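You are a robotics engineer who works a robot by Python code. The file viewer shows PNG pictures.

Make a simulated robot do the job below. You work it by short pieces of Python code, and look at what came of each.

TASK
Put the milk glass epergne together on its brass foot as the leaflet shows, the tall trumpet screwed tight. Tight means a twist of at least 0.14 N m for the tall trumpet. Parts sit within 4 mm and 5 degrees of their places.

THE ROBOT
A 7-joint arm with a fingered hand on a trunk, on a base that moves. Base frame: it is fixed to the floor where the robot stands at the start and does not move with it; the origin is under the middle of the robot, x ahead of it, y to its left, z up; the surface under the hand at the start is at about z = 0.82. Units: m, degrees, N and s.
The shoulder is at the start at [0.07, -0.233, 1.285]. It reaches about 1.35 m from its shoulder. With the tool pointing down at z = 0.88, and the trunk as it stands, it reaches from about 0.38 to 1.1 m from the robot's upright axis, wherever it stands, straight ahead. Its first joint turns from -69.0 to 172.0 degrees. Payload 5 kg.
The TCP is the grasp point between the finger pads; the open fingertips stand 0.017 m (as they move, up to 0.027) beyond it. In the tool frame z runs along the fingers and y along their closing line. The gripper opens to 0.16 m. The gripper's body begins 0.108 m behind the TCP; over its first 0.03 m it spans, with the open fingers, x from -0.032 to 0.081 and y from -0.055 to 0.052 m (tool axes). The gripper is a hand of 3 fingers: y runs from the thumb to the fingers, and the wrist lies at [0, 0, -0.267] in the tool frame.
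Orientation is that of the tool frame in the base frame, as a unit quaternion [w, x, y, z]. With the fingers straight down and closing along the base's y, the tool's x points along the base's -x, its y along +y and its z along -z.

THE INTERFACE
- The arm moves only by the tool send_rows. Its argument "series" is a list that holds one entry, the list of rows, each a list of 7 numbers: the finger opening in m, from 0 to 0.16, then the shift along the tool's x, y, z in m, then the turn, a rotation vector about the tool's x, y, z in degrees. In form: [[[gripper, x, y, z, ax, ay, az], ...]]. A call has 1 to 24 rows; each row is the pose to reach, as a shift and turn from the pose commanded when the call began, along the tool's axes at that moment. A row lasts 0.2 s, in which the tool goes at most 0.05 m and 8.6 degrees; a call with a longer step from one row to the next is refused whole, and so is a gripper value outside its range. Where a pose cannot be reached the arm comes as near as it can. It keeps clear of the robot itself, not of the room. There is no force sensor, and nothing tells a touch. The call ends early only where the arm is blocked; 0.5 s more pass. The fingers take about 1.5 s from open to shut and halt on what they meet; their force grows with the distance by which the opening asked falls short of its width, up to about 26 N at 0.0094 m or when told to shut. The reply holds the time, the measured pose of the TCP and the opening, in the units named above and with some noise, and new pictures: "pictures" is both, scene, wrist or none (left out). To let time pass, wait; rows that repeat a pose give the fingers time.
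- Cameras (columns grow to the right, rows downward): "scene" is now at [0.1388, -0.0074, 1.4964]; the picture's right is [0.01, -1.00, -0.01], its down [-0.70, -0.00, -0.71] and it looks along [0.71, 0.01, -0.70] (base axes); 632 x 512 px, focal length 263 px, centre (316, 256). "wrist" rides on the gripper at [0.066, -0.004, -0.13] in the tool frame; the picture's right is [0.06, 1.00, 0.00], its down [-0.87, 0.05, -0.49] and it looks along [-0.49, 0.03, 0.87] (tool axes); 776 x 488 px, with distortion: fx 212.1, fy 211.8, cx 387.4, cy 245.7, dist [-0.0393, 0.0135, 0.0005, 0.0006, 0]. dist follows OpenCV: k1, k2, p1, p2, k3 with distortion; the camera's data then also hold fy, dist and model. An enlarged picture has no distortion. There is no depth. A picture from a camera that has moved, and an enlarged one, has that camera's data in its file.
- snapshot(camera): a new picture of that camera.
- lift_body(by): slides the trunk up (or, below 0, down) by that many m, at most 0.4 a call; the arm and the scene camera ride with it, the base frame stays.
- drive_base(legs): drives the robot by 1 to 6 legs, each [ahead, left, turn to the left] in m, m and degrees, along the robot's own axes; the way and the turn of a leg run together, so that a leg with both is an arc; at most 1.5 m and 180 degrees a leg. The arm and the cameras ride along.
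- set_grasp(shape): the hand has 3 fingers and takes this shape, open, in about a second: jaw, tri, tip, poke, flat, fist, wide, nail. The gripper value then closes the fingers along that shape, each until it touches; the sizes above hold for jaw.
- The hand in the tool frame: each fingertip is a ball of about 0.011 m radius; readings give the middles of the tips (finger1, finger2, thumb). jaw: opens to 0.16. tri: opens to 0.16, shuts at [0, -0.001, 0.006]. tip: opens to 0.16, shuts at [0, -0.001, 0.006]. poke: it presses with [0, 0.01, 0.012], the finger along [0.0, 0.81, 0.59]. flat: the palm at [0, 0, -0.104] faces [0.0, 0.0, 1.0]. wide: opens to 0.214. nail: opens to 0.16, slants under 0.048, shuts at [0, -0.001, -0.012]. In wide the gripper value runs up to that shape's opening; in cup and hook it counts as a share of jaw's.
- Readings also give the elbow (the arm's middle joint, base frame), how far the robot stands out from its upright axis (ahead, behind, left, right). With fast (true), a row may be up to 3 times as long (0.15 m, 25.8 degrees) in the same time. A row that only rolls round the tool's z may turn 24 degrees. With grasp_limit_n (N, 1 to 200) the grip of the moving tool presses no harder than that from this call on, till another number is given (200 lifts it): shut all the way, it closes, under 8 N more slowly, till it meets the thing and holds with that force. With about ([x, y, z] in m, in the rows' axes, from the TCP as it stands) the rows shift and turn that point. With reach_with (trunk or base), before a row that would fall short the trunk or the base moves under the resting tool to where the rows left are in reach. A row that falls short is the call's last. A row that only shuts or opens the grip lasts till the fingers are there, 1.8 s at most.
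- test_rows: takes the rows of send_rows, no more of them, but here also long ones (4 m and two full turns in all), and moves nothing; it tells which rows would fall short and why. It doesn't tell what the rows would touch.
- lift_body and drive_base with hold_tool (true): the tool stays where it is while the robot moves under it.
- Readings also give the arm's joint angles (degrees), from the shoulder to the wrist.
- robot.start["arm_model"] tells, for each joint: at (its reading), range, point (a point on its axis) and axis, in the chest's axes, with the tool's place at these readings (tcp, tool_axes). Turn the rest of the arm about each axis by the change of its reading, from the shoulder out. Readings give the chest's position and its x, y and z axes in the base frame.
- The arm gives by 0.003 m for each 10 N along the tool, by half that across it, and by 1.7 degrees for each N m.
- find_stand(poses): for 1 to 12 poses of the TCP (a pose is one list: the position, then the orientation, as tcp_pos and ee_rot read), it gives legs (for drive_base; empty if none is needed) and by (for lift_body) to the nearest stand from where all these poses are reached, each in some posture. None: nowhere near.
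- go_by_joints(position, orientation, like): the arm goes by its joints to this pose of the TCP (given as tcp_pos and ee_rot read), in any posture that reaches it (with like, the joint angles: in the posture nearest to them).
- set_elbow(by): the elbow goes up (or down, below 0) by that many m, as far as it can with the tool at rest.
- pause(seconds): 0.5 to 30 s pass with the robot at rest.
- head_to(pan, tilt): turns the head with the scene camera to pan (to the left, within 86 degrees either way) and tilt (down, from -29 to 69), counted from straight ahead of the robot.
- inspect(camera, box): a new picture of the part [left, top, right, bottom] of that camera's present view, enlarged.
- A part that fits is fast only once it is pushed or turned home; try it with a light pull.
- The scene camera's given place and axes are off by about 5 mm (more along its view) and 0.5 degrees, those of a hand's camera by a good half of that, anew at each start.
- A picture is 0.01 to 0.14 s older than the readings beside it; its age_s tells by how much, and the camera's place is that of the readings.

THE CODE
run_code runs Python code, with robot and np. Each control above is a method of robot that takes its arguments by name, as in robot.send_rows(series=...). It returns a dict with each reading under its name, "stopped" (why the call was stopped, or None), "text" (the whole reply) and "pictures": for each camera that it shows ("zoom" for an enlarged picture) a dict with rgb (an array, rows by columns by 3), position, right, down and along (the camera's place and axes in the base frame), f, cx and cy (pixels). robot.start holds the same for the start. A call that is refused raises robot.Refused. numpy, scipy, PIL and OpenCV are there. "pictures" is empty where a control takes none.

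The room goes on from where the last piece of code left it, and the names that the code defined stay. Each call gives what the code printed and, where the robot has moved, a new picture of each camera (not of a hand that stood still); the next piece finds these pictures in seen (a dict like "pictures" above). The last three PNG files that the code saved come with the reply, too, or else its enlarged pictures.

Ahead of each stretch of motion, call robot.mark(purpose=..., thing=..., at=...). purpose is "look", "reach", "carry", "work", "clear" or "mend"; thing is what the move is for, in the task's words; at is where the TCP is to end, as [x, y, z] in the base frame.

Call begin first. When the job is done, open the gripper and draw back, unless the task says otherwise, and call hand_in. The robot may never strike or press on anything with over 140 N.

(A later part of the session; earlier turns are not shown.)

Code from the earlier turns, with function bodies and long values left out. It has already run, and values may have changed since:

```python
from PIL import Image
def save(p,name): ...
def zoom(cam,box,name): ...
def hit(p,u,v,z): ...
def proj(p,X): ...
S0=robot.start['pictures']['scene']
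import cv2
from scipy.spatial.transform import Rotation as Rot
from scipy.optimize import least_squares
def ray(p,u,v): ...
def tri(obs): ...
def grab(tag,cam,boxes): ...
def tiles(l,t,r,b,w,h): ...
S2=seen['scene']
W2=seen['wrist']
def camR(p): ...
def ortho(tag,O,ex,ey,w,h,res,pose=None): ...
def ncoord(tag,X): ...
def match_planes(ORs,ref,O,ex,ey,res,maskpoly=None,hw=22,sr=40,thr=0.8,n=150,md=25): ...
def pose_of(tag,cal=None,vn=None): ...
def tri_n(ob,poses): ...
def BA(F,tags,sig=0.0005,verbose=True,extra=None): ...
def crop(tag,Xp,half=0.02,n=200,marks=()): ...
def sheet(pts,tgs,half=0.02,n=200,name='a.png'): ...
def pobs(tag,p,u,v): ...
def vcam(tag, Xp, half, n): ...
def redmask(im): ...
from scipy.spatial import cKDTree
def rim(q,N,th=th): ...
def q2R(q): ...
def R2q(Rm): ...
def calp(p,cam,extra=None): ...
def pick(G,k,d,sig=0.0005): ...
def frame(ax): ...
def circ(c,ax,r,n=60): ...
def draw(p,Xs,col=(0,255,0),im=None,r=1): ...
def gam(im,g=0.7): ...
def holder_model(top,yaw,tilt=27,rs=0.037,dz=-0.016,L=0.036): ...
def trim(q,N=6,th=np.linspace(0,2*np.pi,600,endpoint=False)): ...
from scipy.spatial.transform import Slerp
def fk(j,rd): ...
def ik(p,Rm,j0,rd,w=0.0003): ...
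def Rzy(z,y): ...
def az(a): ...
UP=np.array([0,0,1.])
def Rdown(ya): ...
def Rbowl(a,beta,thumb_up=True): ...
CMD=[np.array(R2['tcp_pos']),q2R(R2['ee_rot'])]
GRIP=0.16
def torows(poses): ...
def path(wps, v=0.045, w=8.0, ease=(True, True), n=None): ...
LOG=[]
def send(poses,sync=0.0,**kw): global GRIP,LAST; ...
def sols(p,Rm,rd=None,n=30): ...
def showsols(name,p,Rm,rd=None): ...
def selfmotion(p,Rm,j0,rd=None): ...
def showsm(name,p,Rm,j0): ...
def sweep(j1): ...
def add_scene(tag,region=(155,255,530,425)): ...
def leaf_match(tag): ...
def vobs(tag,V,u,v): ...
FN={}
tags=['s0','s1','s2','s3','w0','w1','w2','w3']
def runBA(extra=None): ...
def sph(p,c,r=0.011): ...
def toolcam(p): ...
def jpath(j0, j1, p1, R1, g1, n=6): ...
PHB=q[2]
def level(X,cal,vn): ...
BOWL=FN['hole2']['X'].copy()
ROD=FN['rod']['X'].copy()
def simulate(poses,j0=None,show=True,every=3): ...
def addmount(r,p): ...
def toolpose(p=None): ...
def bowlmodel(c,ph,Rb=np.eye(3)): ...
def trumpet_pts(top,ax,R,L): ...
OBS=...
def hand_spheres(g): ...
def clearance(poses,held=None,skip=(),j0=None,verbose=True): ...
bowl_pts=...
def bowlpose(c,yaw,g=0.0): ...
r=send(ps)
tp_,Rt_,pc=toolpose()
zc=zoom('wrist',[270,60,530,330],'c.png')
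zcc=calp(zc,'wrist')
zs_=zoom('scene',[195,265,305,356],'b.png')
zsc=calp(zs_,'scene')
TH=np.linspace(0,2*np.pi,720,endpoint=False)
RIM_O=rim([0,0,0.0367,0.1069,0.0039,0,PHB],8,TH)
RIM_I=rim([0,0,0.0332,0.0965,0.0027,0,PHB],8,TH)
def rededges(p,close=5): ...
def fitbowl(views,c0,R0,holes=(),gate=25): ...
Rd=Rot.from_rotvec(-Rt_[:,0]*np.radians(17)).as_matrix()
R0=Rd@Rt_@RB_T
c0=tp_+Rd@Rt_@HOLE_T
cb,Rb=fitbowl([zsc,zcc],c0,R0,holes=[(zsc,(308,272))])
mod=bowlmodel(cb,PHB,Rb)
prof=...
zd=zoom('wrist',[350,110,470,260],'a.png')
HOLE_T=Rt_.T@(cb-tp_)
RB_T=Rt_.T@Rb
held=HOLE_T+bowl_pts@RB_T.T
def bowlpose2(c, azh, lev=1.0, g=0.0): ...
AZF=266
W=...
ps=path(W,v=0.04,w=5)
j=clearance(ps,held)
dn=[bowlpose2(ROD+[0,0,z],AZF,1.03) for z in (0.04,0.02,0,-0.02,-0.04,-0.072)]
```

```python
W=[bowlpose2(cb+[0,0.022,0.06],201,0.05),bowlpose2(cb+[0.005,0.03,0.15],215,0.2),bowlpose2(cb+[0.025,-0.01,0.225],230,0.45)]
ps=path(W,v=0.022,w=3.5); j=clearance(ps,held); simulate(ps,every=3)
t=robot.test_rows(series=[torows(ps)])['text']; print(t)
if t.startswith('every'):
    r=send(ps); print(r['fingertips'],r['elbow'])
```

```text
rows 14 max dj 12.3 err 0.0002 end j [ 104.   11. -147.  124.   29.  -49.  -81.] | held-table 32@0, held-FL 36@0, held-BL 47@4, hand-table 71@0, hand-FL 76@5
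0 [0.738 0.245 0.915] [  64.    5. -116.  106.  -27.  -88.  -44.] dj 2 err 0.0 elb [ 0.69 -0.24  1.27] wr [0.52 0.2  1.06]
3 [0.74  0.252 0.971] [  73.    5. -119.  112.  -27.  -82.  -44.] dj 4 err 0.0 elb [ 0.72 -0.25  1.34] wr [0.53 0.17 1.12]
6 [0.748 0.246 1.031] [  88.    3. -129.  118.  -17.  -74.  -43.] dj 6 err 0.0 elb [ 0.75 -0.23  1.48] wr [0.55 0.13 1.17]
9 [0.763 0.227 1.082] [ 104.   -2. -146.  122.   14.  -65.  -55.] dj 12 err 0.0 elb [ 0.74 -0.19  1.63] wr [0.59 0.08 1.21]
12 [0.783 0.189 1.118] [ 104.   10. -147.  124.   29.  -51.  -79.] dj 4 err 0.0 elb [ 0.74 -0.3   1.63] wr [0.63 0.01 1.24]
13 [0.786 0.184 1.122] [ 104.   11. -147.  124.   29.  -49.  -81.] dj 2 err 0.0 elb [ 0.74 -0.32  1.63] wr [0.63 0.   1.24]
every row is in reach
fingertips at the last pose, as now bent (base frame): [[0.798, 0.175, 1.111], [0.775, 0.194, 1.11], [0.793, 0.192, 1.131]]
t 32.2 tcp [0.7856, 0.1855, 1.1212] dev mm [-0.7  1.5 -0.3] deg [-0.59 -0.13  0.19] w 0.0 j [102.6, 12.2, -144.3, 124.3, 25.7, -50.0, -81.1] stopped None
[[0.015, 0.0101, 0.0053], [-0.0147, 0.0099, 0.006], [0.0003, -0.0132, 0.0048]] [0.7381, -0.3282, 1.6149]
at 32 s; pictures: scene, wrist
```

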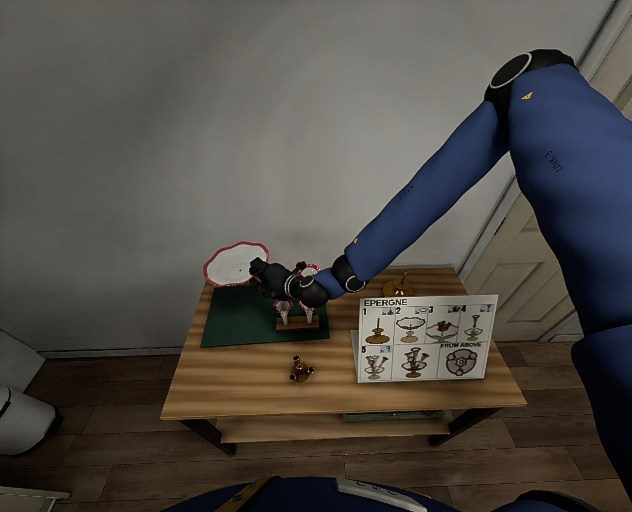

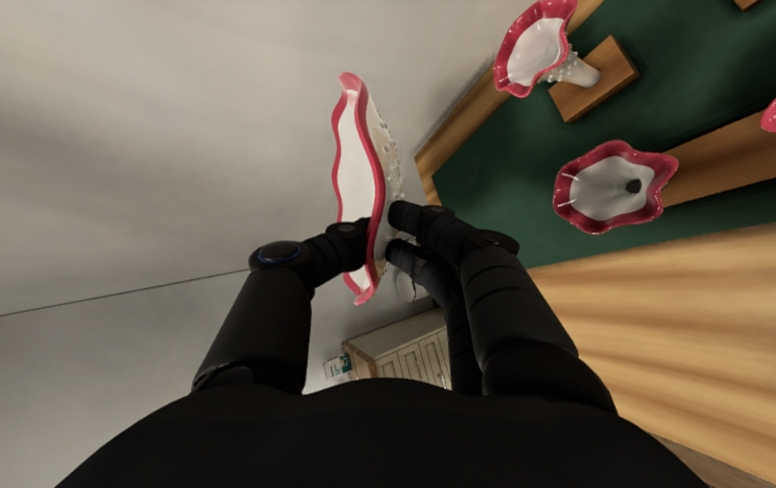

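```python
W=[bowlpose2([0.882,0.08,1.11],245,0.72),bowlpose2([0.93,-0.15,1.09],262,0.95),bowlpose2(ROD+[0,-0.0,0.045],AZF,1.03)]
ps=path(W,v=0.036,w=5); j=clearance(ps,held)
t=robot.test_rows(series=[torows(ps)])['text']; print(t)
if t.startswith('every') and len(ps)<=24:
    r=send(ps); print(r['fingertips'],r['elbow'])
    tp_,Rt_,pc=toolpose()
    zc=zoom('wrist',[270,50,560,330],'c.png'); zcc=calp(zc,'wrist')
    zs_=zoom('scene',[358,228,463,312],'b.png'); zsc=calp(zs_,'scene')
    cb,Rb=fitbowl([zsc,zcc],tp_+Rt_@HOLE_T,Rt_@RB_T)
    mod=bowlmodel(cb,PHB,Rb)+[circ(ROD-UP*0.004,UP,0.004,16),circ(ROD-UP*0.076,UP,0.03,40)]
    Image.fromarray(draw(zcc,mod,im=gam(zc['rgb']))).save('c.png'); Image.fromarray(draw(zsc,mod,im=gam(zs_['rgb']))).save('b.png')
```

```text
rows 21 max dj 7.6 err 0.0001 end j [  78.   55. -131.   61.   36.   70.  -97.] | held-wall 33@18, held-rod 52@19, hand-leaf 62@5, arm-wall 71@20, hand-wall 75@20
every row is in reach
fingertips at the last pose, as now bent (base frame): [[0.959, -0.438, 1.021], [0.929, -0.435, 1.02], [0.944, -0.43, 1.043]]
t 37.6 tcp [0.9448, -0.4373, 1.0326] dev mm [3.1 1.9 1. ] deg [0.25 0.   0.3 ] w 0.0003 j [78.8, 57.5, -122.4, 66.1, 12.3, 70.2, -115.6] stopped None
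[[0.0147, 0.0102, 0.0055], [-0.0147, 0.0099, 0.006], [0.0001, -0.0117, 0.0052]] [0.5081, -0.6903, 1.4406]
bowl [ 0.9448 -0.3467  1.0067] axis [0.0034 0.0128 0.9999] tilt 0.76 med px 1.12
at 38 s; pictures: scene, wrist, c.png, b.png
```

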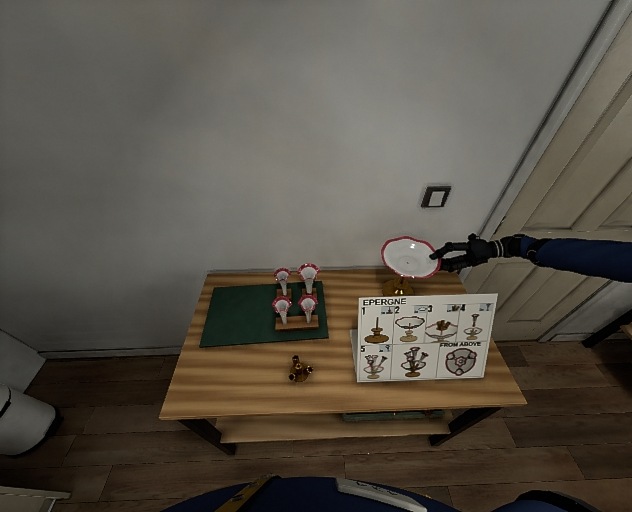

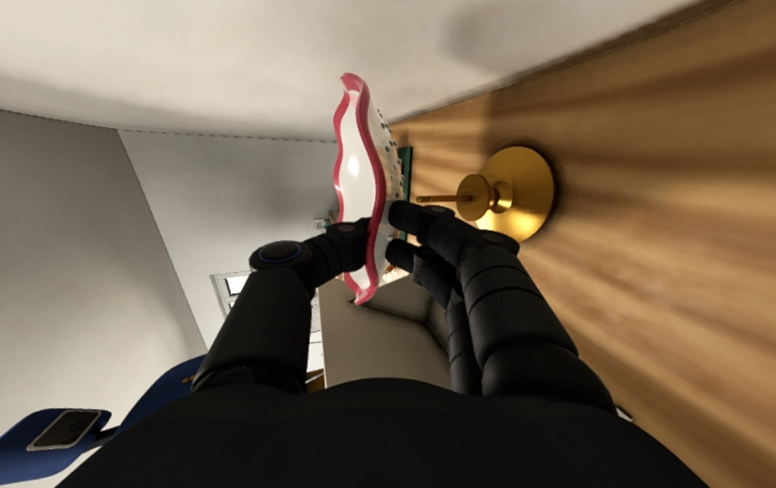

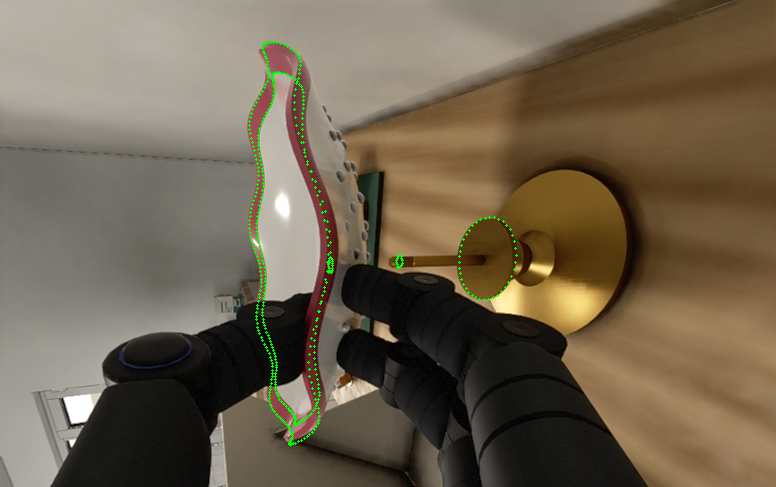

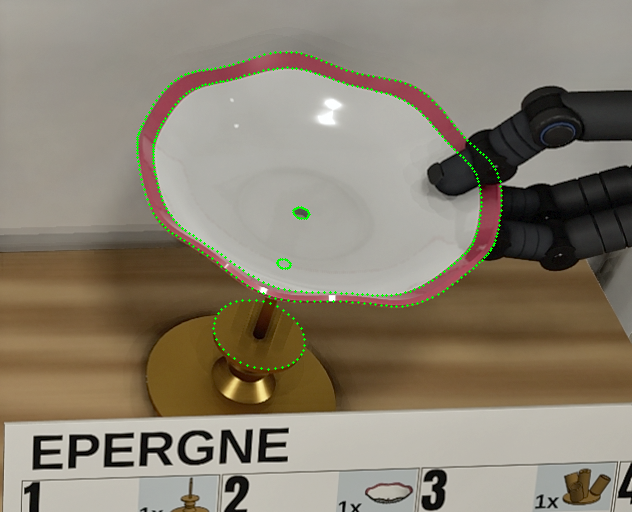

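```python
add_scene('s5',(330,225,530,400)); tags.append('s5'); print(leaf_match('s5'))
grab('w5','wrist',tiles(320,60,580,315,129,81)); tags.append('w5')
SEAT=ROD-UP*0.076
FVs={t:vcam(t,SEAT+UP*0.02,0.065,520) for t in ['s2','s3','s5','w1','w2','w5']}
mod=[circ(ROD-UP*0.004,UP,0.004,16),circ(SEAT,UP,0.03,60),circ(SEAT,UP,0.004,16),circ(SEAT-UP*0.059,UP,0.062,90)]
ims=[draw(FVs[t],mod,im=gam(FVs[t]['rgb']),r=0) for t in FVs]
Image.fromarray(np.vstack([np.hstack(ims[:3]),np.hstack(ims[3:])])).save('a.png')
```

```text
90
at 38 s; pictures: a.png
```

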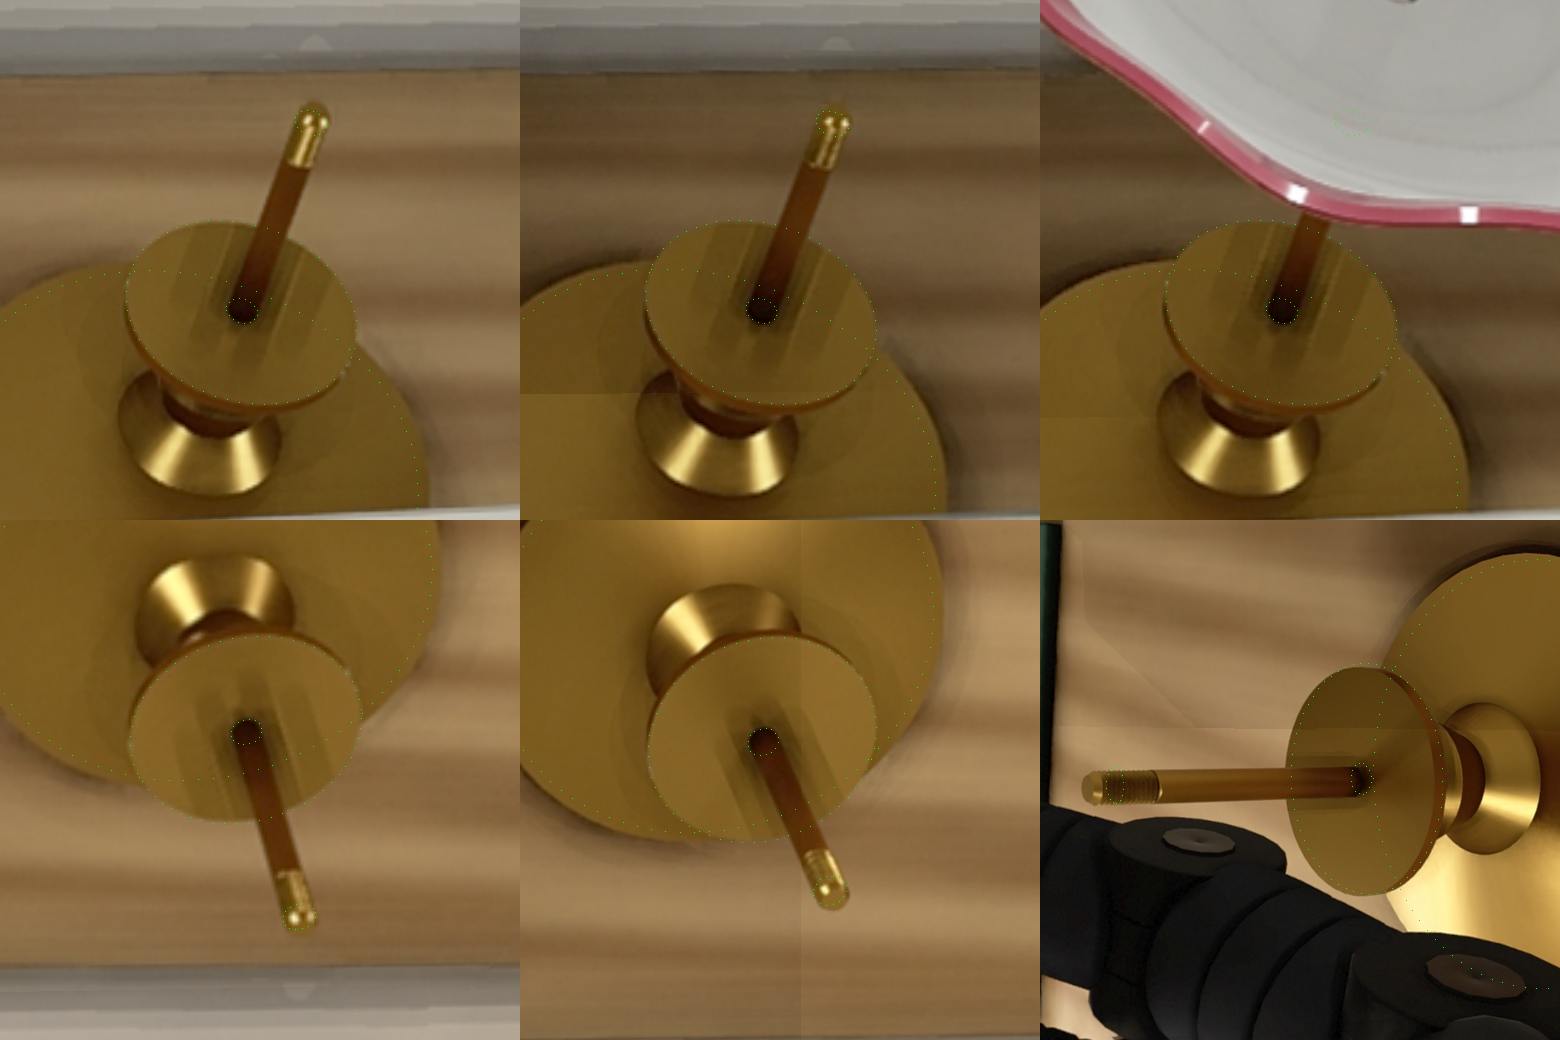

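```python
def vpick(V,d,sig=0.0003):
    ob={t:vobs(t,V[t],*uv) for t,uv in d.items()}; Xp=tri_n(ob,{t:pose_of(t) for t in ob}); print(Xp); return dict(X=Xp,ob=ob,sig=sig)
FN['seat']=vpick(FVs,{'s2':(243.5,311),'s3':(242,311),'s5':(242,310.5),'w1':(246.5,211.5),'w2':(243.5,221),'w5':(317,260.5)})
FN['rod']['ob']['w5']=vobs('w5',FVs['w5'],53,268.5)
runBA(level)
ROD=FN['rod']['X'].copy(); SEAT=FN['seat']['X'].copy(); AX=(ROD[:2]+SEAT[:2])/2
Vs=vcam('s5',cb+UP*0.03,0.125,900); Vw=vcam('w5',cb+UP*0.03,0.15,900)
Vh=vcam('s5',cb,0.01,200); g=cv2.cvtColor(Vh['rgb'],cv2.COLOR_RGB2GRAY).astype(float); m=g<(np.median(g)+g.min())/2+15
yy,xx=np.nonzero(m); print('hole px',xx.mean(),yy.mean()); hp=proj(Vs,hit(Vh,xx.mean(),yy.mean(),cb[2]))
cb,Rb=fitbowl([Vs,Vw],cb,Rb,holes=[(Vs,hp)],gate=10)
print('offset mm',(cb[:2]-AX)*1000,'axis',AX, 'height over tip',cb[2]-ROD[2])
mod=bowlmodel(cb,PHB,Rb)+[np.array([[*AX,z] for z in np.arange(0.9,1.06,0.003)])]
Image.fromarray(np.hstack([draw(Vs,mod,im=gam(Vs['rgb'])),draw(Vw,mod,im=gam(Vw['rgb']))])).save('a.png')
zt_=zoom('wrist',[410,186,450,211],'b.png')
```

```text
[ 0.9456 -0.3478  0.8862]
scene [0.9784 3.2116 4.2229] [-0.5287 -0.0099 -0.1242] sd [0.9985 1.0771 1.5407] [0.0526 0.0628 0.0575]
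wrist [ 0.5379 -0.4597 -3.5919] [-0.096   0.2723  0.0193] sd [0.7767 0.6371 1.214 ] [0.0549 0.0538 0.0662]
s0 [-0.    0.05  0.12] [-0.013 -0.001  0.009] med err mrad 0.10488433909655545
s1 [-0.14  0.12 -0.07] [-0.011  0.003 -0.006] med err mrad 0.0714415482917143
s2 [-0.15 -0.19  0.29] [-0.     0.007 -0.008] med err mrad 0.08613650703751718
s3 [ 0.17  0.07 -0.1 ] [ 0.    -0.007 -0.004] med err mrad 0.0816780052775291
w0 [-0.45  0.44 -1.16] [-0.067 -0.009 -0.04 ] med err mrad 0.10292079422351715
w1 [-0.1  -0.12  0.38] [-0.025 -0.01   0.015] med err mrad 0.16301170319562275
w2 [ 0.35 -0.01 -0.41] [ 0.047  0.067 -0.066] med err mrad 0.12775469418991
w3 [ 0.01 -0.08  0.87] [ 0.023 -0.019  0.034] med err mrad 0.2246791601427834
s4 [ 0.06 -0.01 -0.17] [0.004 0.    0.012] med err mrad 0.060625012671960035
w4 [-0.04 -0.23  0.03] [ 0.018 -0.006  0.042] med err mrad 0.032307491540577424
s5 [ 0.09  0.05 -0.01] [-0.001 -0.003 -0.008] med err mrad 0.06314092562646671
w5 [ 0.27 -0.03  0.1 ] [-0.005  0.004  0.018] med err mrad 0.09909088211315491
hole [0.8379 0.3112 0.8353]
C [0.6102 0.0527 0.8739]
R [0.6059 0.0161 0.8573]
L [0.5809 0.0749 0.8571]
B [0.6443 0.0672 0.8575]
rod [ 0.9456 -0.3479  0.9623]
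hole2 [0.8274 0.2504 0.8353]
seat [ 0.9457 -0.3479  0.8861]
mat/table [array([0.6941, 0.4178, 0.8283]), array([ 0.7344, -0.0488,  0.8286]), array([ 0.5223, -0.6641,  0.8183]), array([ 1.0991, -0.6391,  0.8182]), array([0.4724, 0.4725, 0.8184]), array([1.0491, 0.4978, 0.8185]), array([0.9607, 0.4412, 0.8288])]
hole px 105.12448606669712 96.58725445408862
bowl [ 0.9462 -0.3478  1.0055] axis [0.0013 0.0131 0.9999] tilt 0.75 med px 1.43
offset mm [0.5234 0.0929] axis [ 0.9457 -0.3479] height over tip 0.0431929384709685
at 38 s; pictures: a.png, b.png
```

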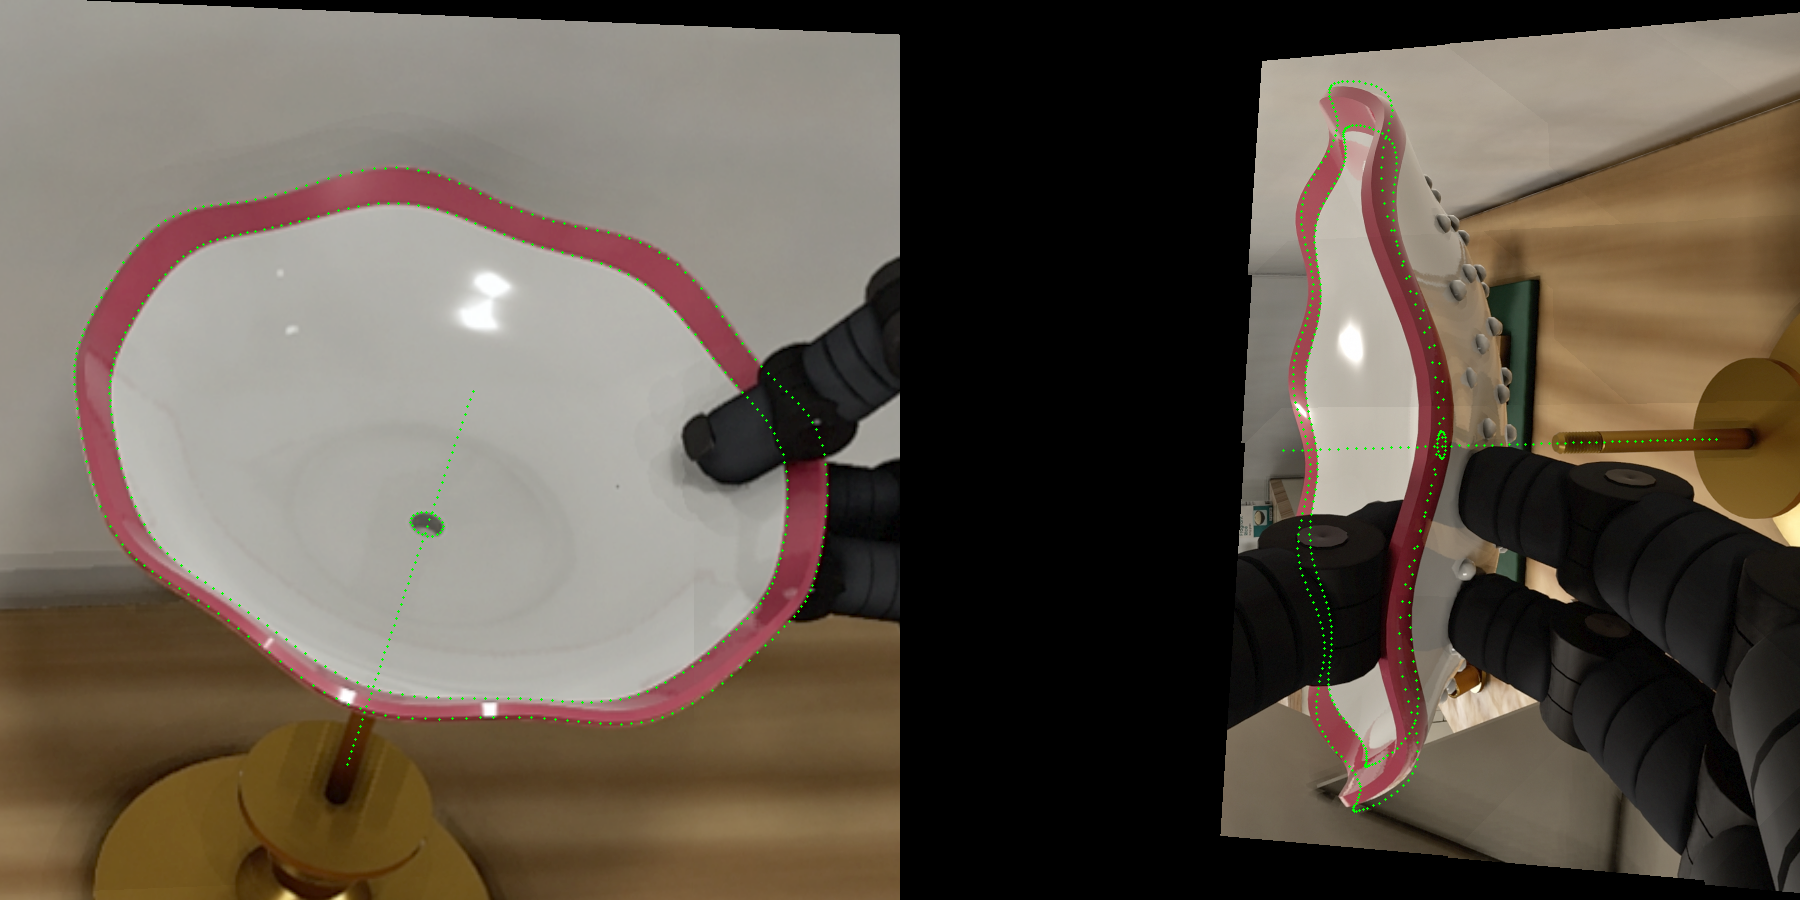

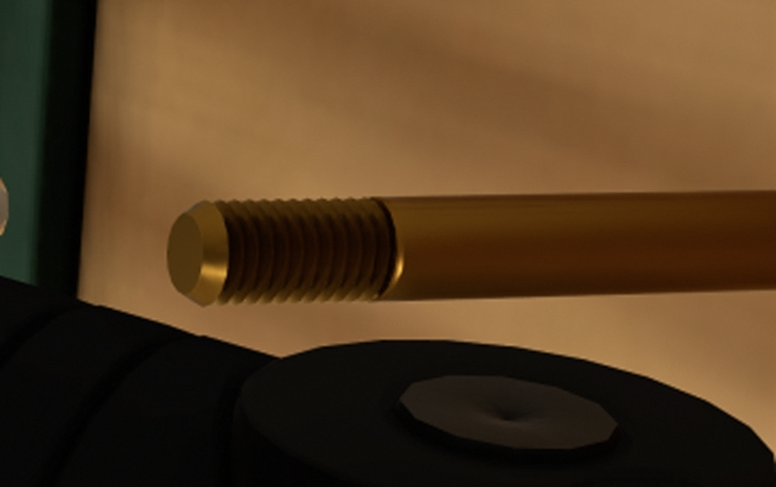

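```python
def rel(d,Rm=None,g=None): return (CMD[0]+np.array(d,float),CMD[1].copy() if Rm is None else Rm,GRIP if g is None else g)
dx,dy=AX-cb[:2]
ps=[rel([dx*min(1,s/0.02),dy*min(1,s/0.02),-s]) for s in (0.005,0.014,0.023,0.030,0.035,0.039,0.043,0.047,0.051,0.054)]
r=send(ps)
zs_=zoom('scene',[358,238,463,322],'b.png'); zsc=calp(zs_,'scene')
zc=zoom('wrist',[270,50,560,330],'c.png'); zcc=calp(zc,'wrist')
cb2,Rb2=fitbowl([zsc,zcc],cb+[dx,dy,-0.054],Rb)
```

```text
t 40.6 tcp [0.9428, -0.4386, 0.9777] dev mm [1.6 0.7 0.1] deg [0.09 0.01 0.3 ] w 0.0002 j [72.3, 54.6, -119.3, 60.4, 14.6, 71.6, -115.9] stopped None
bowl [ 0.9456 -0.3474  0.9516] axis [0.0093 0.0133 0.9999] tilt 0.93 med px 0.98
at 41 s; pictures: scene, wrist, b.png, c.png
```

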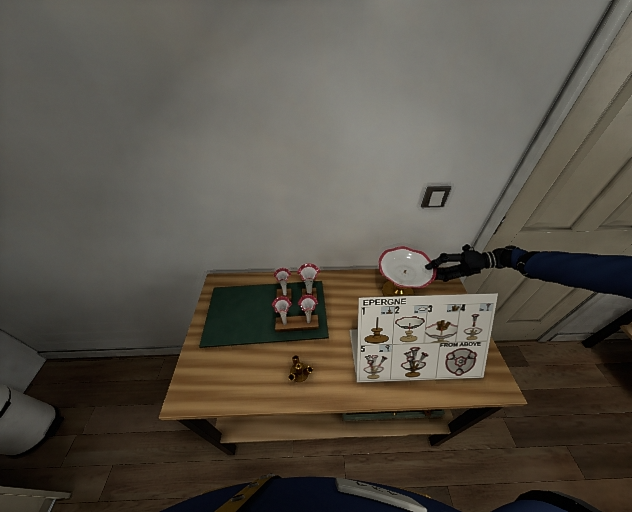

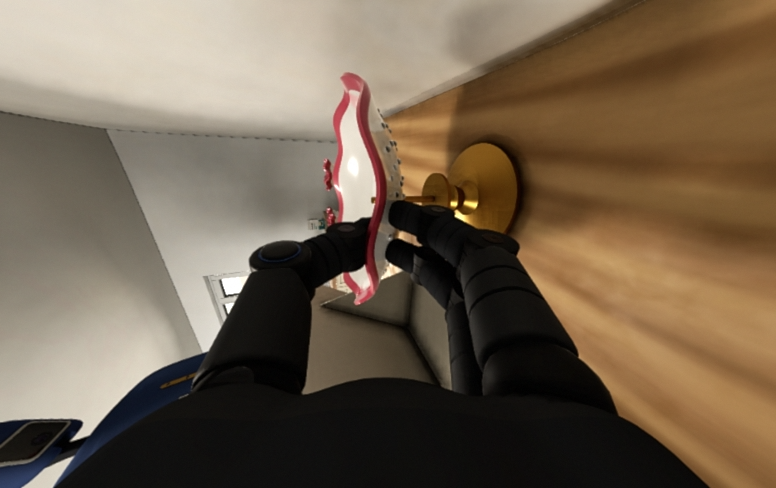

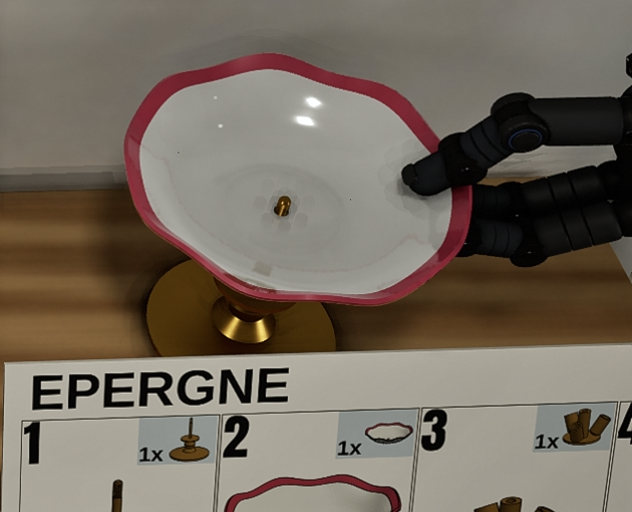

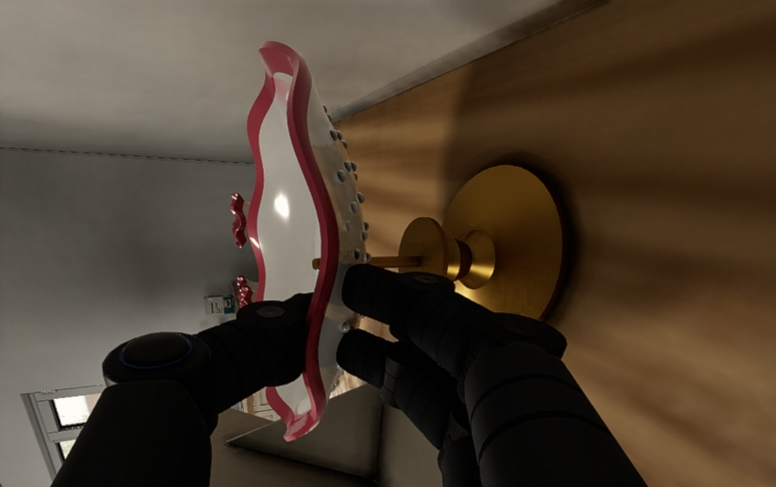

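```python
ps=[rel([0,0,-s]) for s in (0.005,0.014,0.024,0.034,0.043,0.050,0.055,0.058,0.060)]
r=send(ps)
zs_=zoom('scene',[358,238,463,322],'b.png'); zsc=calp(zs_,'scene')
zc=zoom('wrist',[270,50,560,330],'c.png'); zcc=calp(zc,'wrist')
cb3,Rb3=fitbowl([zsc,zcc],cb2+[0,0,-0.059],Rb2)
```

```text
t 42.9 tcp [0.9441, -0.44, 0.9184] dev mm [ 2.9 -0.7  0.8] deg [0.18 0.01 0.3 ] w 0.0002 j [64.8, 50.6, -114.9, 52.2, 16.8, 74.3, -116.3] stopped None
bowl [ 0.9449 -0.348   0.8933] axis [0.0086 0.0013 1.    ] tilt 0.5 med px 0.99
at 43 s; pictures: scene, wrist, b.png, c.png
```

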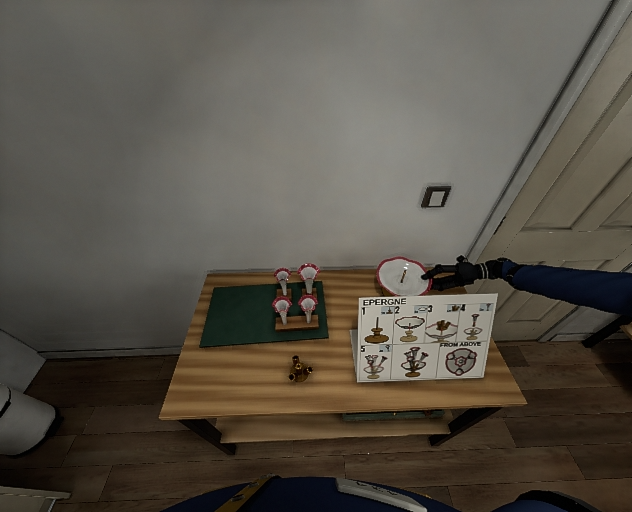

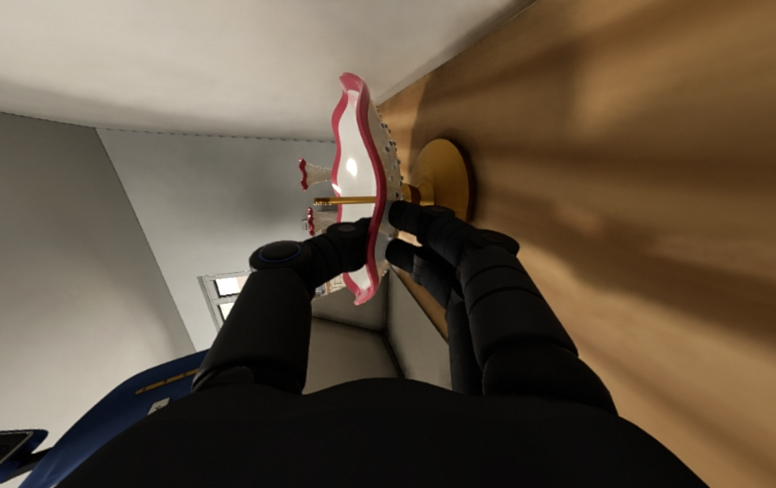

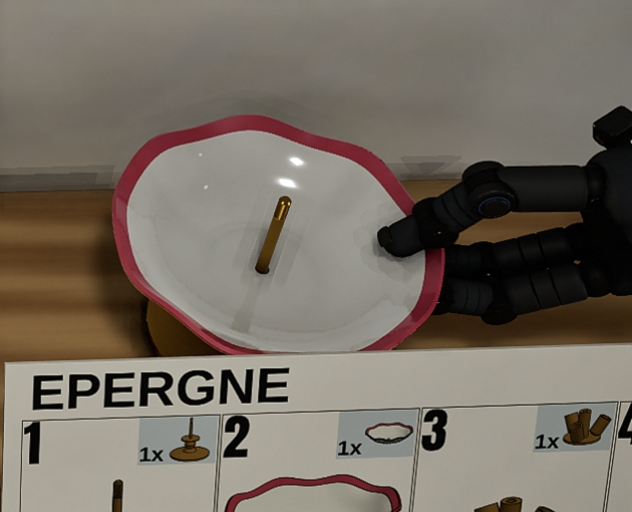

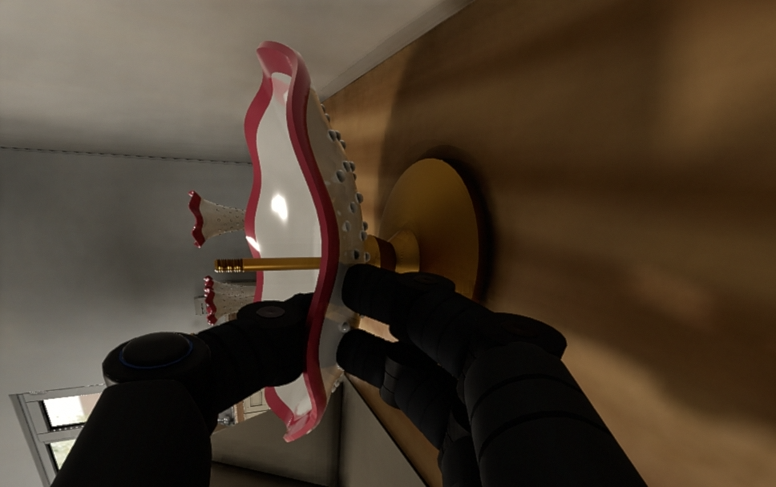

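```python
S0c=calp(S0,'scene'); S2c=calp(S2,'scene'); W2c=calp(W2,'wrist')
print('switch',tri([(S0c,449,116),(S2c,435,197),(W2c,414,372)]), tri([(S0c,436,101),(S2c,424,186)]),tri([(S0c,457,130),(S2c,444,208)]))
print('switch lower corners',tri([(S0c,431,130),(S2c,420.5,208),(W2c,431,355)]),tri([(S0c,457,130),(S2c,444,208),(W2c,394,355)]))
dev=np.mean([np.array(l[2]['tcp_pos'])-l[0] for l in LOG[-3:]],0); drv=np.mean([Rot.from_matrix(q2R(l[2]['ee_rot'])@l[1].T).as_rotvec() for l in LOG[-3:]],0); print(dev,np.degrees(drv))
CMD[0]=CMD[0]+dev; CMD[1]=Rot.from_rotvec(drv).as_matrix()@CMD[1]
BOWLF=np.array([*AX,0.8928]); OBS['bowl']=BOWLF+bowl_pts
HT=FN['C']['X'].copy(); HYAW=np.mean([(np.degrees(np.arctan2(*(FN[k]['X']-HT)[[1,0]]))%120) for k in 'RLB']); print(HT,HYAW)
Rh=Rdown(HYAW+240); ph=HT-UP*0.006-Rh[:,1]*0.003
back=az(AZF)*np.cos(np.radians(30))+UP*np.sin(np.radians(30))
p0,R0=CMD[0].copy(),CMD[1].copy(); sl=Slerp([0,1],Rot.from_matrix([R0,Rh]))
W=[(p0+back*0.04,R0,0.036),(p0+back*0.065+UP*0.04,sl(0.12).as_matrix(),0.036),(np.array([0.91,-0.42,1.12]),sl(0.55).as_matrix(),0.036),(np.array([0.80,-0.2,1.18]),sl(0.9).as_matrix(),0.034),(np.array([0.655,0.02,1.08]),Rh,0.03),(ph+UP*0.05,Rh,0.028)]
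GRIP_=GRIP; GRIP=0.036
ps=path(W,v=0.047,w=8); GRIP=GRIP_
j=clearance(ps[3:]); simulate(ps)
for ya in (302.5,182.5):
    seq=[(ph+UP*0.15,Rh,0.0),(np.array([0.7,0,1.15]),Rdown(263+(ya-263)*0.3),0),(np.array([0.85,-0.2,1.17]),Rdown(263+(ya-263)*0.7),0),(np.array([*AX,1.04]),Rdown(ya),0),(np.array([*AX,0.945]),Rdown(ya),0)]
    simulate(seq,j,every=1)
```

```text
switch (array([ 1.1014, -0.4421,  1.1926]), array([0.0027, 0.0038, 0.0039])) (array([ 1.1085, -0.3889,  1.237 ]), array([0.0005, 0.0005])) (array([ 1.0972, -0.4858,  1.1504]), array([0.0002, 0.0002]))
switch lower corners (array([ 1.1007, -0.3981,  1.1485]), array([0.0007, 0.0006, 0.0003])) (array([ 1.0953, -0.4843,  1.1524]), array([0.0014, 0.0006, 0.0019]))
[0.0026 0.0007 0.0006] [0.1721 0.006  0.2965]
[0.6102 0.0527 0.8739] 23.06586305199555
rows 21 max dj 29.6 err 0.0002 end j [  98.    0. -136.  118.  -45.  -12.  -64.] | hand-holder 31@20, hand-leaf 47@12, hand-bowl 71@0
0 [ 0.943 -0.455  0.925] [  64.   50. -113.   49.   17.   77. -116.] dj 3 err 0.0 elb [ 0.53 -0.65  1.34] wr [ 0.92 -0.71  1.01]
3 [ 0.936 -0.488  1.028] [  95.   56. -143.   69.    4.   62. -122.] dj 14 err 0.0 elb [ 0.53 -0.69  1.52] wr [ 0.92 -0.71  1.18]
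4 [ 0.929 -0.47   1.065] [ 105.   56. -147.   78.  -10.   54. -128.] dj 14 err 0.0 elb [ 0.52 -0.69  1.58] wr [ 0.91 -0.67  1.24]
6 [ 0.91  -0.421  1.119] [ 117.   55. -147.   92.  -30.   38. -129.] dj 8 err 0.0 elb [ 0.51 -0.68  1.65] wr [ 0.9  -0.56  1.34]
9 [ 0.857 -0.308  1.164] [ 125.   48. -145.  109.  -40.   22. -115.] dj 6 err 0.0 elb [ 0.53 -0.64  1.72] wr [ 0.85 -0.39  1.42]
12 [ 0.795 -0.191  1.18 ] [ 126.   35. -140.  119.  -46.   14.  -96.] dj 7 err 0.0 elb [ 0.6  -0.53  1.78] wr [ 0.79 -0.22  1.44]
15 [ 0.727 -0.079  1.152] [ 121.   23. -134.  125.  -46.    7.  -79.] dj 5 err 0.0 elb [ 0.66 -0.43  1.78] wr [ 0.73 -0.1   1.42]
18 [0.659 0.016 1.087] [ 114.   10. -130.  126.  -48.    1.  -65.] dj 5 err 0.0 elb [ 0.71 -0.3   1.73] wr [0.66 0.01 1.35]
21 [0.619 0.053 0.966] [ 103.    2. -134.  121.  -46.   -9.  -63.] dj 4 err 0.0 elb [ 0.75 -0.23  1.62] wr [0.62 0.05 1.23]
23 [0.611 0.056 0.918] [  98.    0. -136.  118.  -45.  -12.  -64.] dj 1 err 0.0 elb [ 0.75 -0.21  1.58] wr [0.61 0.06 1.18]
0 [0.611 0.056 1.018] [ 107.    2. -131.  125.  -48.   -6.  -60.] dj 9 err 0.0 elb [ 0.74 -0.23  1.67] wr [0.61 0.06 1.28]
1 [0.7  0.   1.15] [ 121.   13. -129.  124.  -48.    9.  -81.] dj 21 err 0.0 elb [ 0.68 -0.33  1.78] wr [ 0.7  -0.    1.42]
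2 [ 0.85 -0.2   1.17] [ 126.   25. -145.  111.  -45.   18. -124.] dj 43 err 0.0 elb [ 0.63 -0.46  1.8 ] wr [ 0.85 -0.2   1.44]
3 [ 0.946 -0.348  1.04 ] [ 112.   32. -147.   92.  -45.   17. -155.] dj 32 err 0.0 elb [ 0.66 -0.52  1.67] wr [ 0.95 -0.35  1.31]
4 [ 0.946 -0.348  0.945] [ 104.   30. -147.   87.  -40.   14. -156.] dj 8 err 0.0 elb [ 0.68 -0.5   1.61] wr [ 0.95 -0.35  1.21]
0 [0.611 0.056 1.018] [ 107.    2. -131.  125.  -48.   -6.  -60.] dj 9 err 0.0 elb [ 0.74 -0.23  1.67] wr [0.61 0.06 1.28]
1 [0.7  0.   1.15] [ 118.   14. -127.  124.  -52.    8.  -46.] dj 14 err 0.0 elb [ 0.69 -0.34  1.77] wr [ 0.7  -0.    1.42]
2 [ 0.85 -0.2   1.17] [ 121.   31. -135.  110.  -55.   15.  -43.] dj 17 err 0.0 elb [ 0.63 -0.5   1.75] wr [ 0.85 -0.2   1.44]
3 [ 0.946 -0.348  1.04 ] [ 109.   35. -140.   91.  -51.   14.  -39.] dj 19 err 0.0 elb [ 0.65 -0.54  1.65] wr [ 0.95 -0.35  1.31]
4 [ 0.946 -0.348  0.945] [ 101.   34. -140.   86.  -46.   11.  -39.] dj 8 err 0.0 elb [ 0.67 -0.53  1.58] wr [ 0.95 -0.35  1.21]
at 43 s; pictures: none, as the robot has not moved
```

```python
OBS['switch']=np.array([[1.092,y,z] for y in np.linspace(-0.49,-0.39,11) for z in np.linspace(1.145,1.242,11)])
robot.mark(purpose='clear',thing='bowl',at=[float(v) for v in p0+back*0.045])
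ps=[(p0,R0,0.036)]+[(p0+back*s,R0,0.036) for s in (0.006,0.018,0.033,0.047)]
r=send(ps)
zs_=zoom('scene',[358,238,463,322],'b.png'); zsc=calp(zs_,'scene')
zc=zoom('wrist',[270,50,560,330],'c.png'); zcc=calp(zc,'wrist')
cb4,Rb4=fitbowl([zsc,zcc],cb3,Rb3)
W=[(p0+back*0.06+UP*0.045,sl(0.12).as_matrix(),0.036),(np.array([0.91,-0.42,1.125]),sl(0.55).as_matrix(),0.036),(np.array([0.80,-0.2,1.19]),sl(0.9).as_matrix(),0.034),(np.array([0.655,0.02,1.085]),Rh,0.03),(ph+UP*0.045,Rh,0.027)]
ps=path(W,v=0.044,w=7); j=clearance(ps)
t=robot.test_rows(series=[torows(ps[:24])])['text']; print(t)
```

```text
t 45.4 tcp [0.9415, -0.4796, 0.9401] dev mm [ 0.6 -0.3 -1.6] deg [-0.08 -0.02 -0.16] w 0.0369 j [65.7, 52.4, -114.7, 50.5, 16.9, 77.8, -115.5] stopped None
bowl [ 0.9448 -0.3462  0.8931] axis [ 0.0054 -0.0051  1.    ] tilt 0.42 med px 0.77
rows 25 max dj 13.0 err 0.0001 end j [  98.    0. -136.  118.  -45.  -12.  -64.] | hand-bowl 24@0, hand-holder 26@24, hand-leaf 57@15, hand-table 76@24, arm-wall 76@0, hand-wall 78@0
every row is in reach
fingertips at the last pose, as now bent (base frame): [[0.624, 0.025, 0.92], [0.594, 0.03, 0.92], [0.616, 0.086, 0.921]]
at 45 s; pictures: scene, wrist, b.png, c.png
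```

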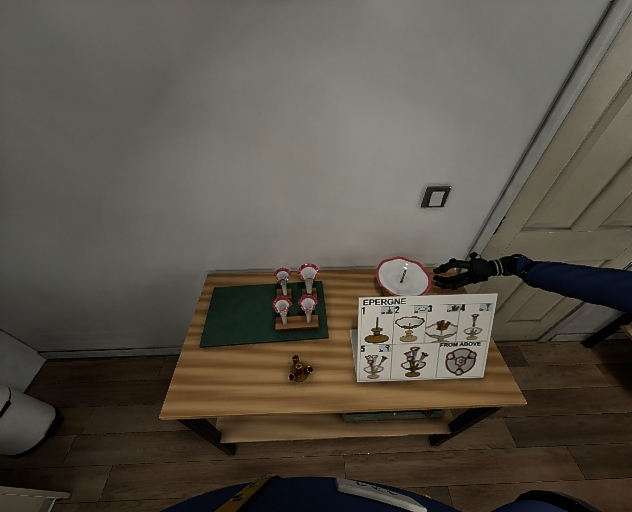

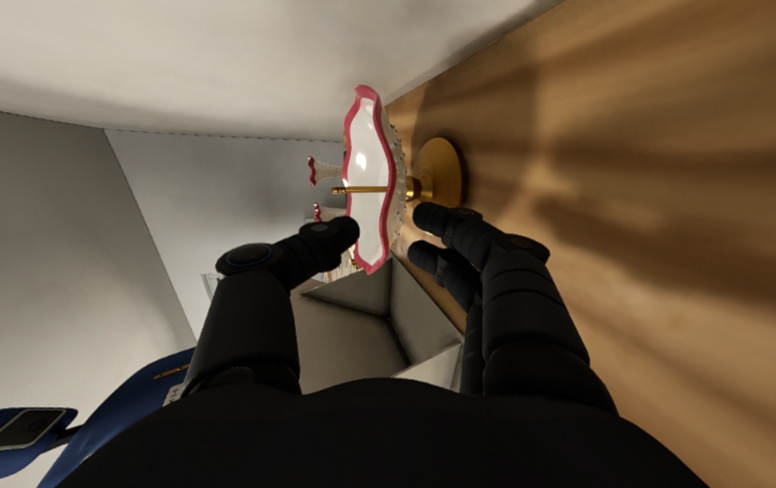

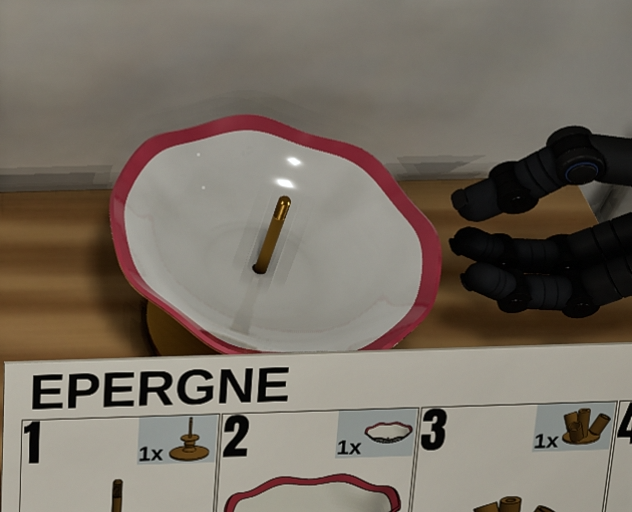

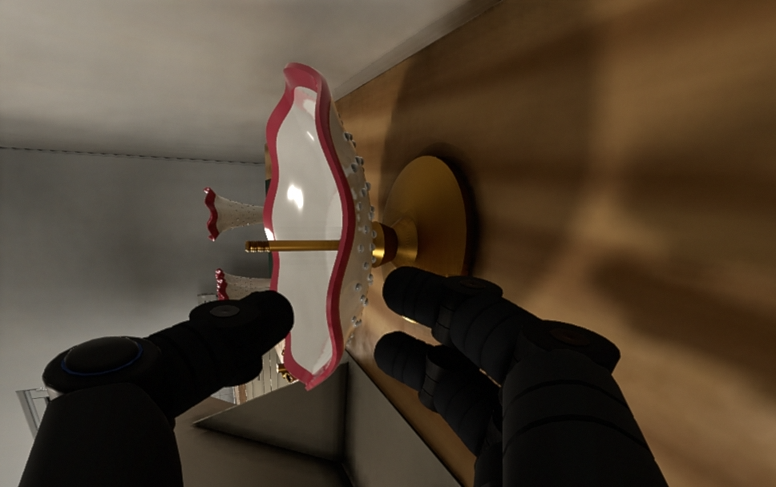

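```python
ps=path(W,v=0.046,w=7.6); j=clearance(ps)
robot.mark(purpose='reach',thing='brass holder',at=[float(v) for v in ph])
if len(ps)<=24:
    r=send(ps)
    tp_,Rt_,pc=toolpose(); print(tp_-CMD[0],pc-CMD[0])
    zc=zoom('wrist',[310,130,470,290],'c.png'); zcc=calp(zc,'wrist')
    zs_=zoom('scene',[255,320,345,393],'b.png'); zsc=calp(zs_,'scene')
    mod=holder_model(HT,HYAW,25,L=0.034,dz=-0.0167)
    Image.fromarray(draw(zcc,mod,im=gam(zc['rgb']))).save('c.png'); Image.fromarray(draw(zsc,mod,im=gam(zs_['rgb']))).save('b.png')
```

```text
rows 23 max dj 14.6 err 0.0001 end j [  98.    0. -136.  118.  -45.  -12.  -64.] | hand-bowl 24@0, hand-holder 26@22, hand-leaf 55@14, hand-table 76@22, arm-wall 76@0, hand-wall 78@0
t 51.2 tcp [0.6105, 0.0573, 0.9115] dev mm [-0.1  1.7 -1.4] deg [-0.11  0.01 -0.06] w 0.027 j [88.8, 7.9, -123.8, 117.5, -60.0, -16.3, -67.3] stopped None
[-0.0008  0.0009 -0.001 ] [-0.0015  0.0001 -0.0005]
at 51 s; pictures: scene, wrist, c.png, b.png
```

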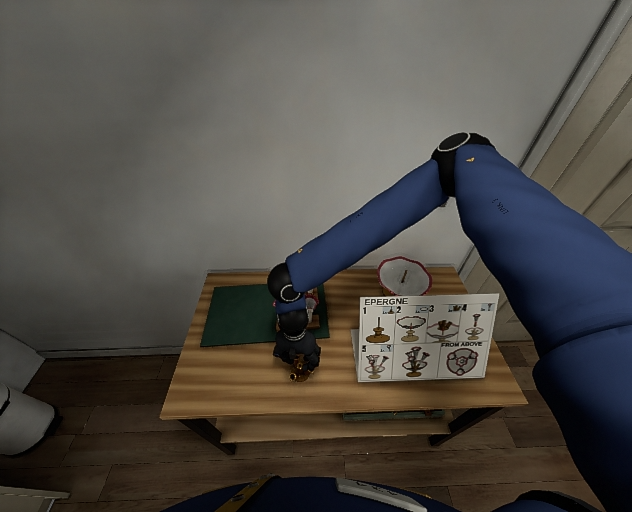

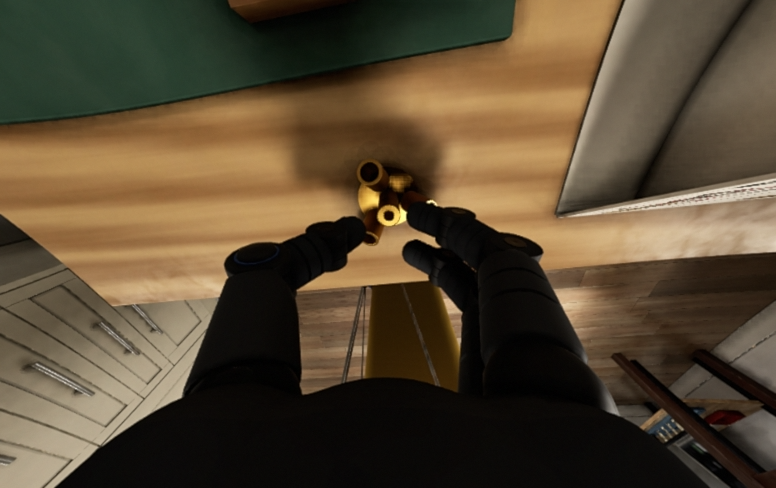

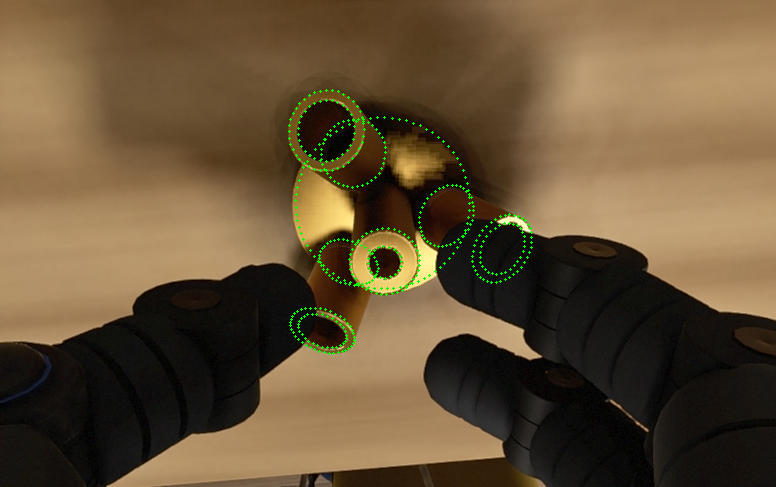

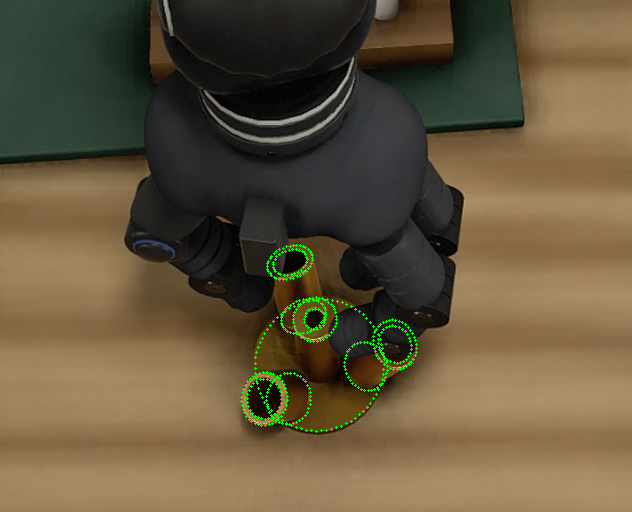

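```python
grab('w6','wrist',[[330,150,450,255]]); grab('s6','scene',[[265,340,345,405]])
CMD[0]=CMD[0]+0.7*(tp_-CMD[0])
ph=HT-UP*0.004-Rh[:,1]*0.003
ps=[(CMD[0]+(ph-CMD[0])*np.array([min(1,2*s),min(1,2*s),s]),Rh,g) for s,g in ((0.15,0.027),(0.42,0.027),(0.68,0.027),(0.85,0.0235),(0.95,0.0235),(1,0.0235))]
r=send(ps); print(r['fingertips'])
r=send([(ph,Rh,0.0)],grasp_limit_n=15); print(r['fingertips'])
zc=zoom('wrist',[310,130,470,290],'c.png'); zcc=calp(zc,'wrist')
zs_=zoom('scene',[255,320,345,393],'b.png'); zsc=calp(zs_,'scene')
Image.fromarray(draw(zcc,mod,im=gam(zc['rgb']))).save('c.png'); Image.fromarray(draw(zsc,mod,im=gam(zs_['rgb']))).save('b.png')
```

```text
t 52.7 tcp [0.6105, 0.0559, 0.8688] dev mm [-0.1  0.3 -1.1] deg [-0.22  0.13 -0.18] w 0.0236 j [85.7, 7.3, -126.0, 114.0, -57.7, -18.2, -70.1] stopped None
[[0.0149, 0.0211, 0.0063], [-0.0153, 0.0229, 0.0059], [0.0, -0.0243, 0.0046]]
t 54.0 tcp [0.6106, 0.0559, 0.8687] dev mm [ 0.   0.3 -1.2] deg [-0.11  0.01 -0.06] w 0.0086 j [85.7, 7.3, -126.1, 114.0, -57.7, -18.3, -70.1] stopped None
[[0.0153, 0.0146, 0.0055], [-0.0152, 0.014, 0.006], [-0.0001, -0.0148, 0.0039]]
at 54 s; pictures: scene, wrist, c.png, b.png
```

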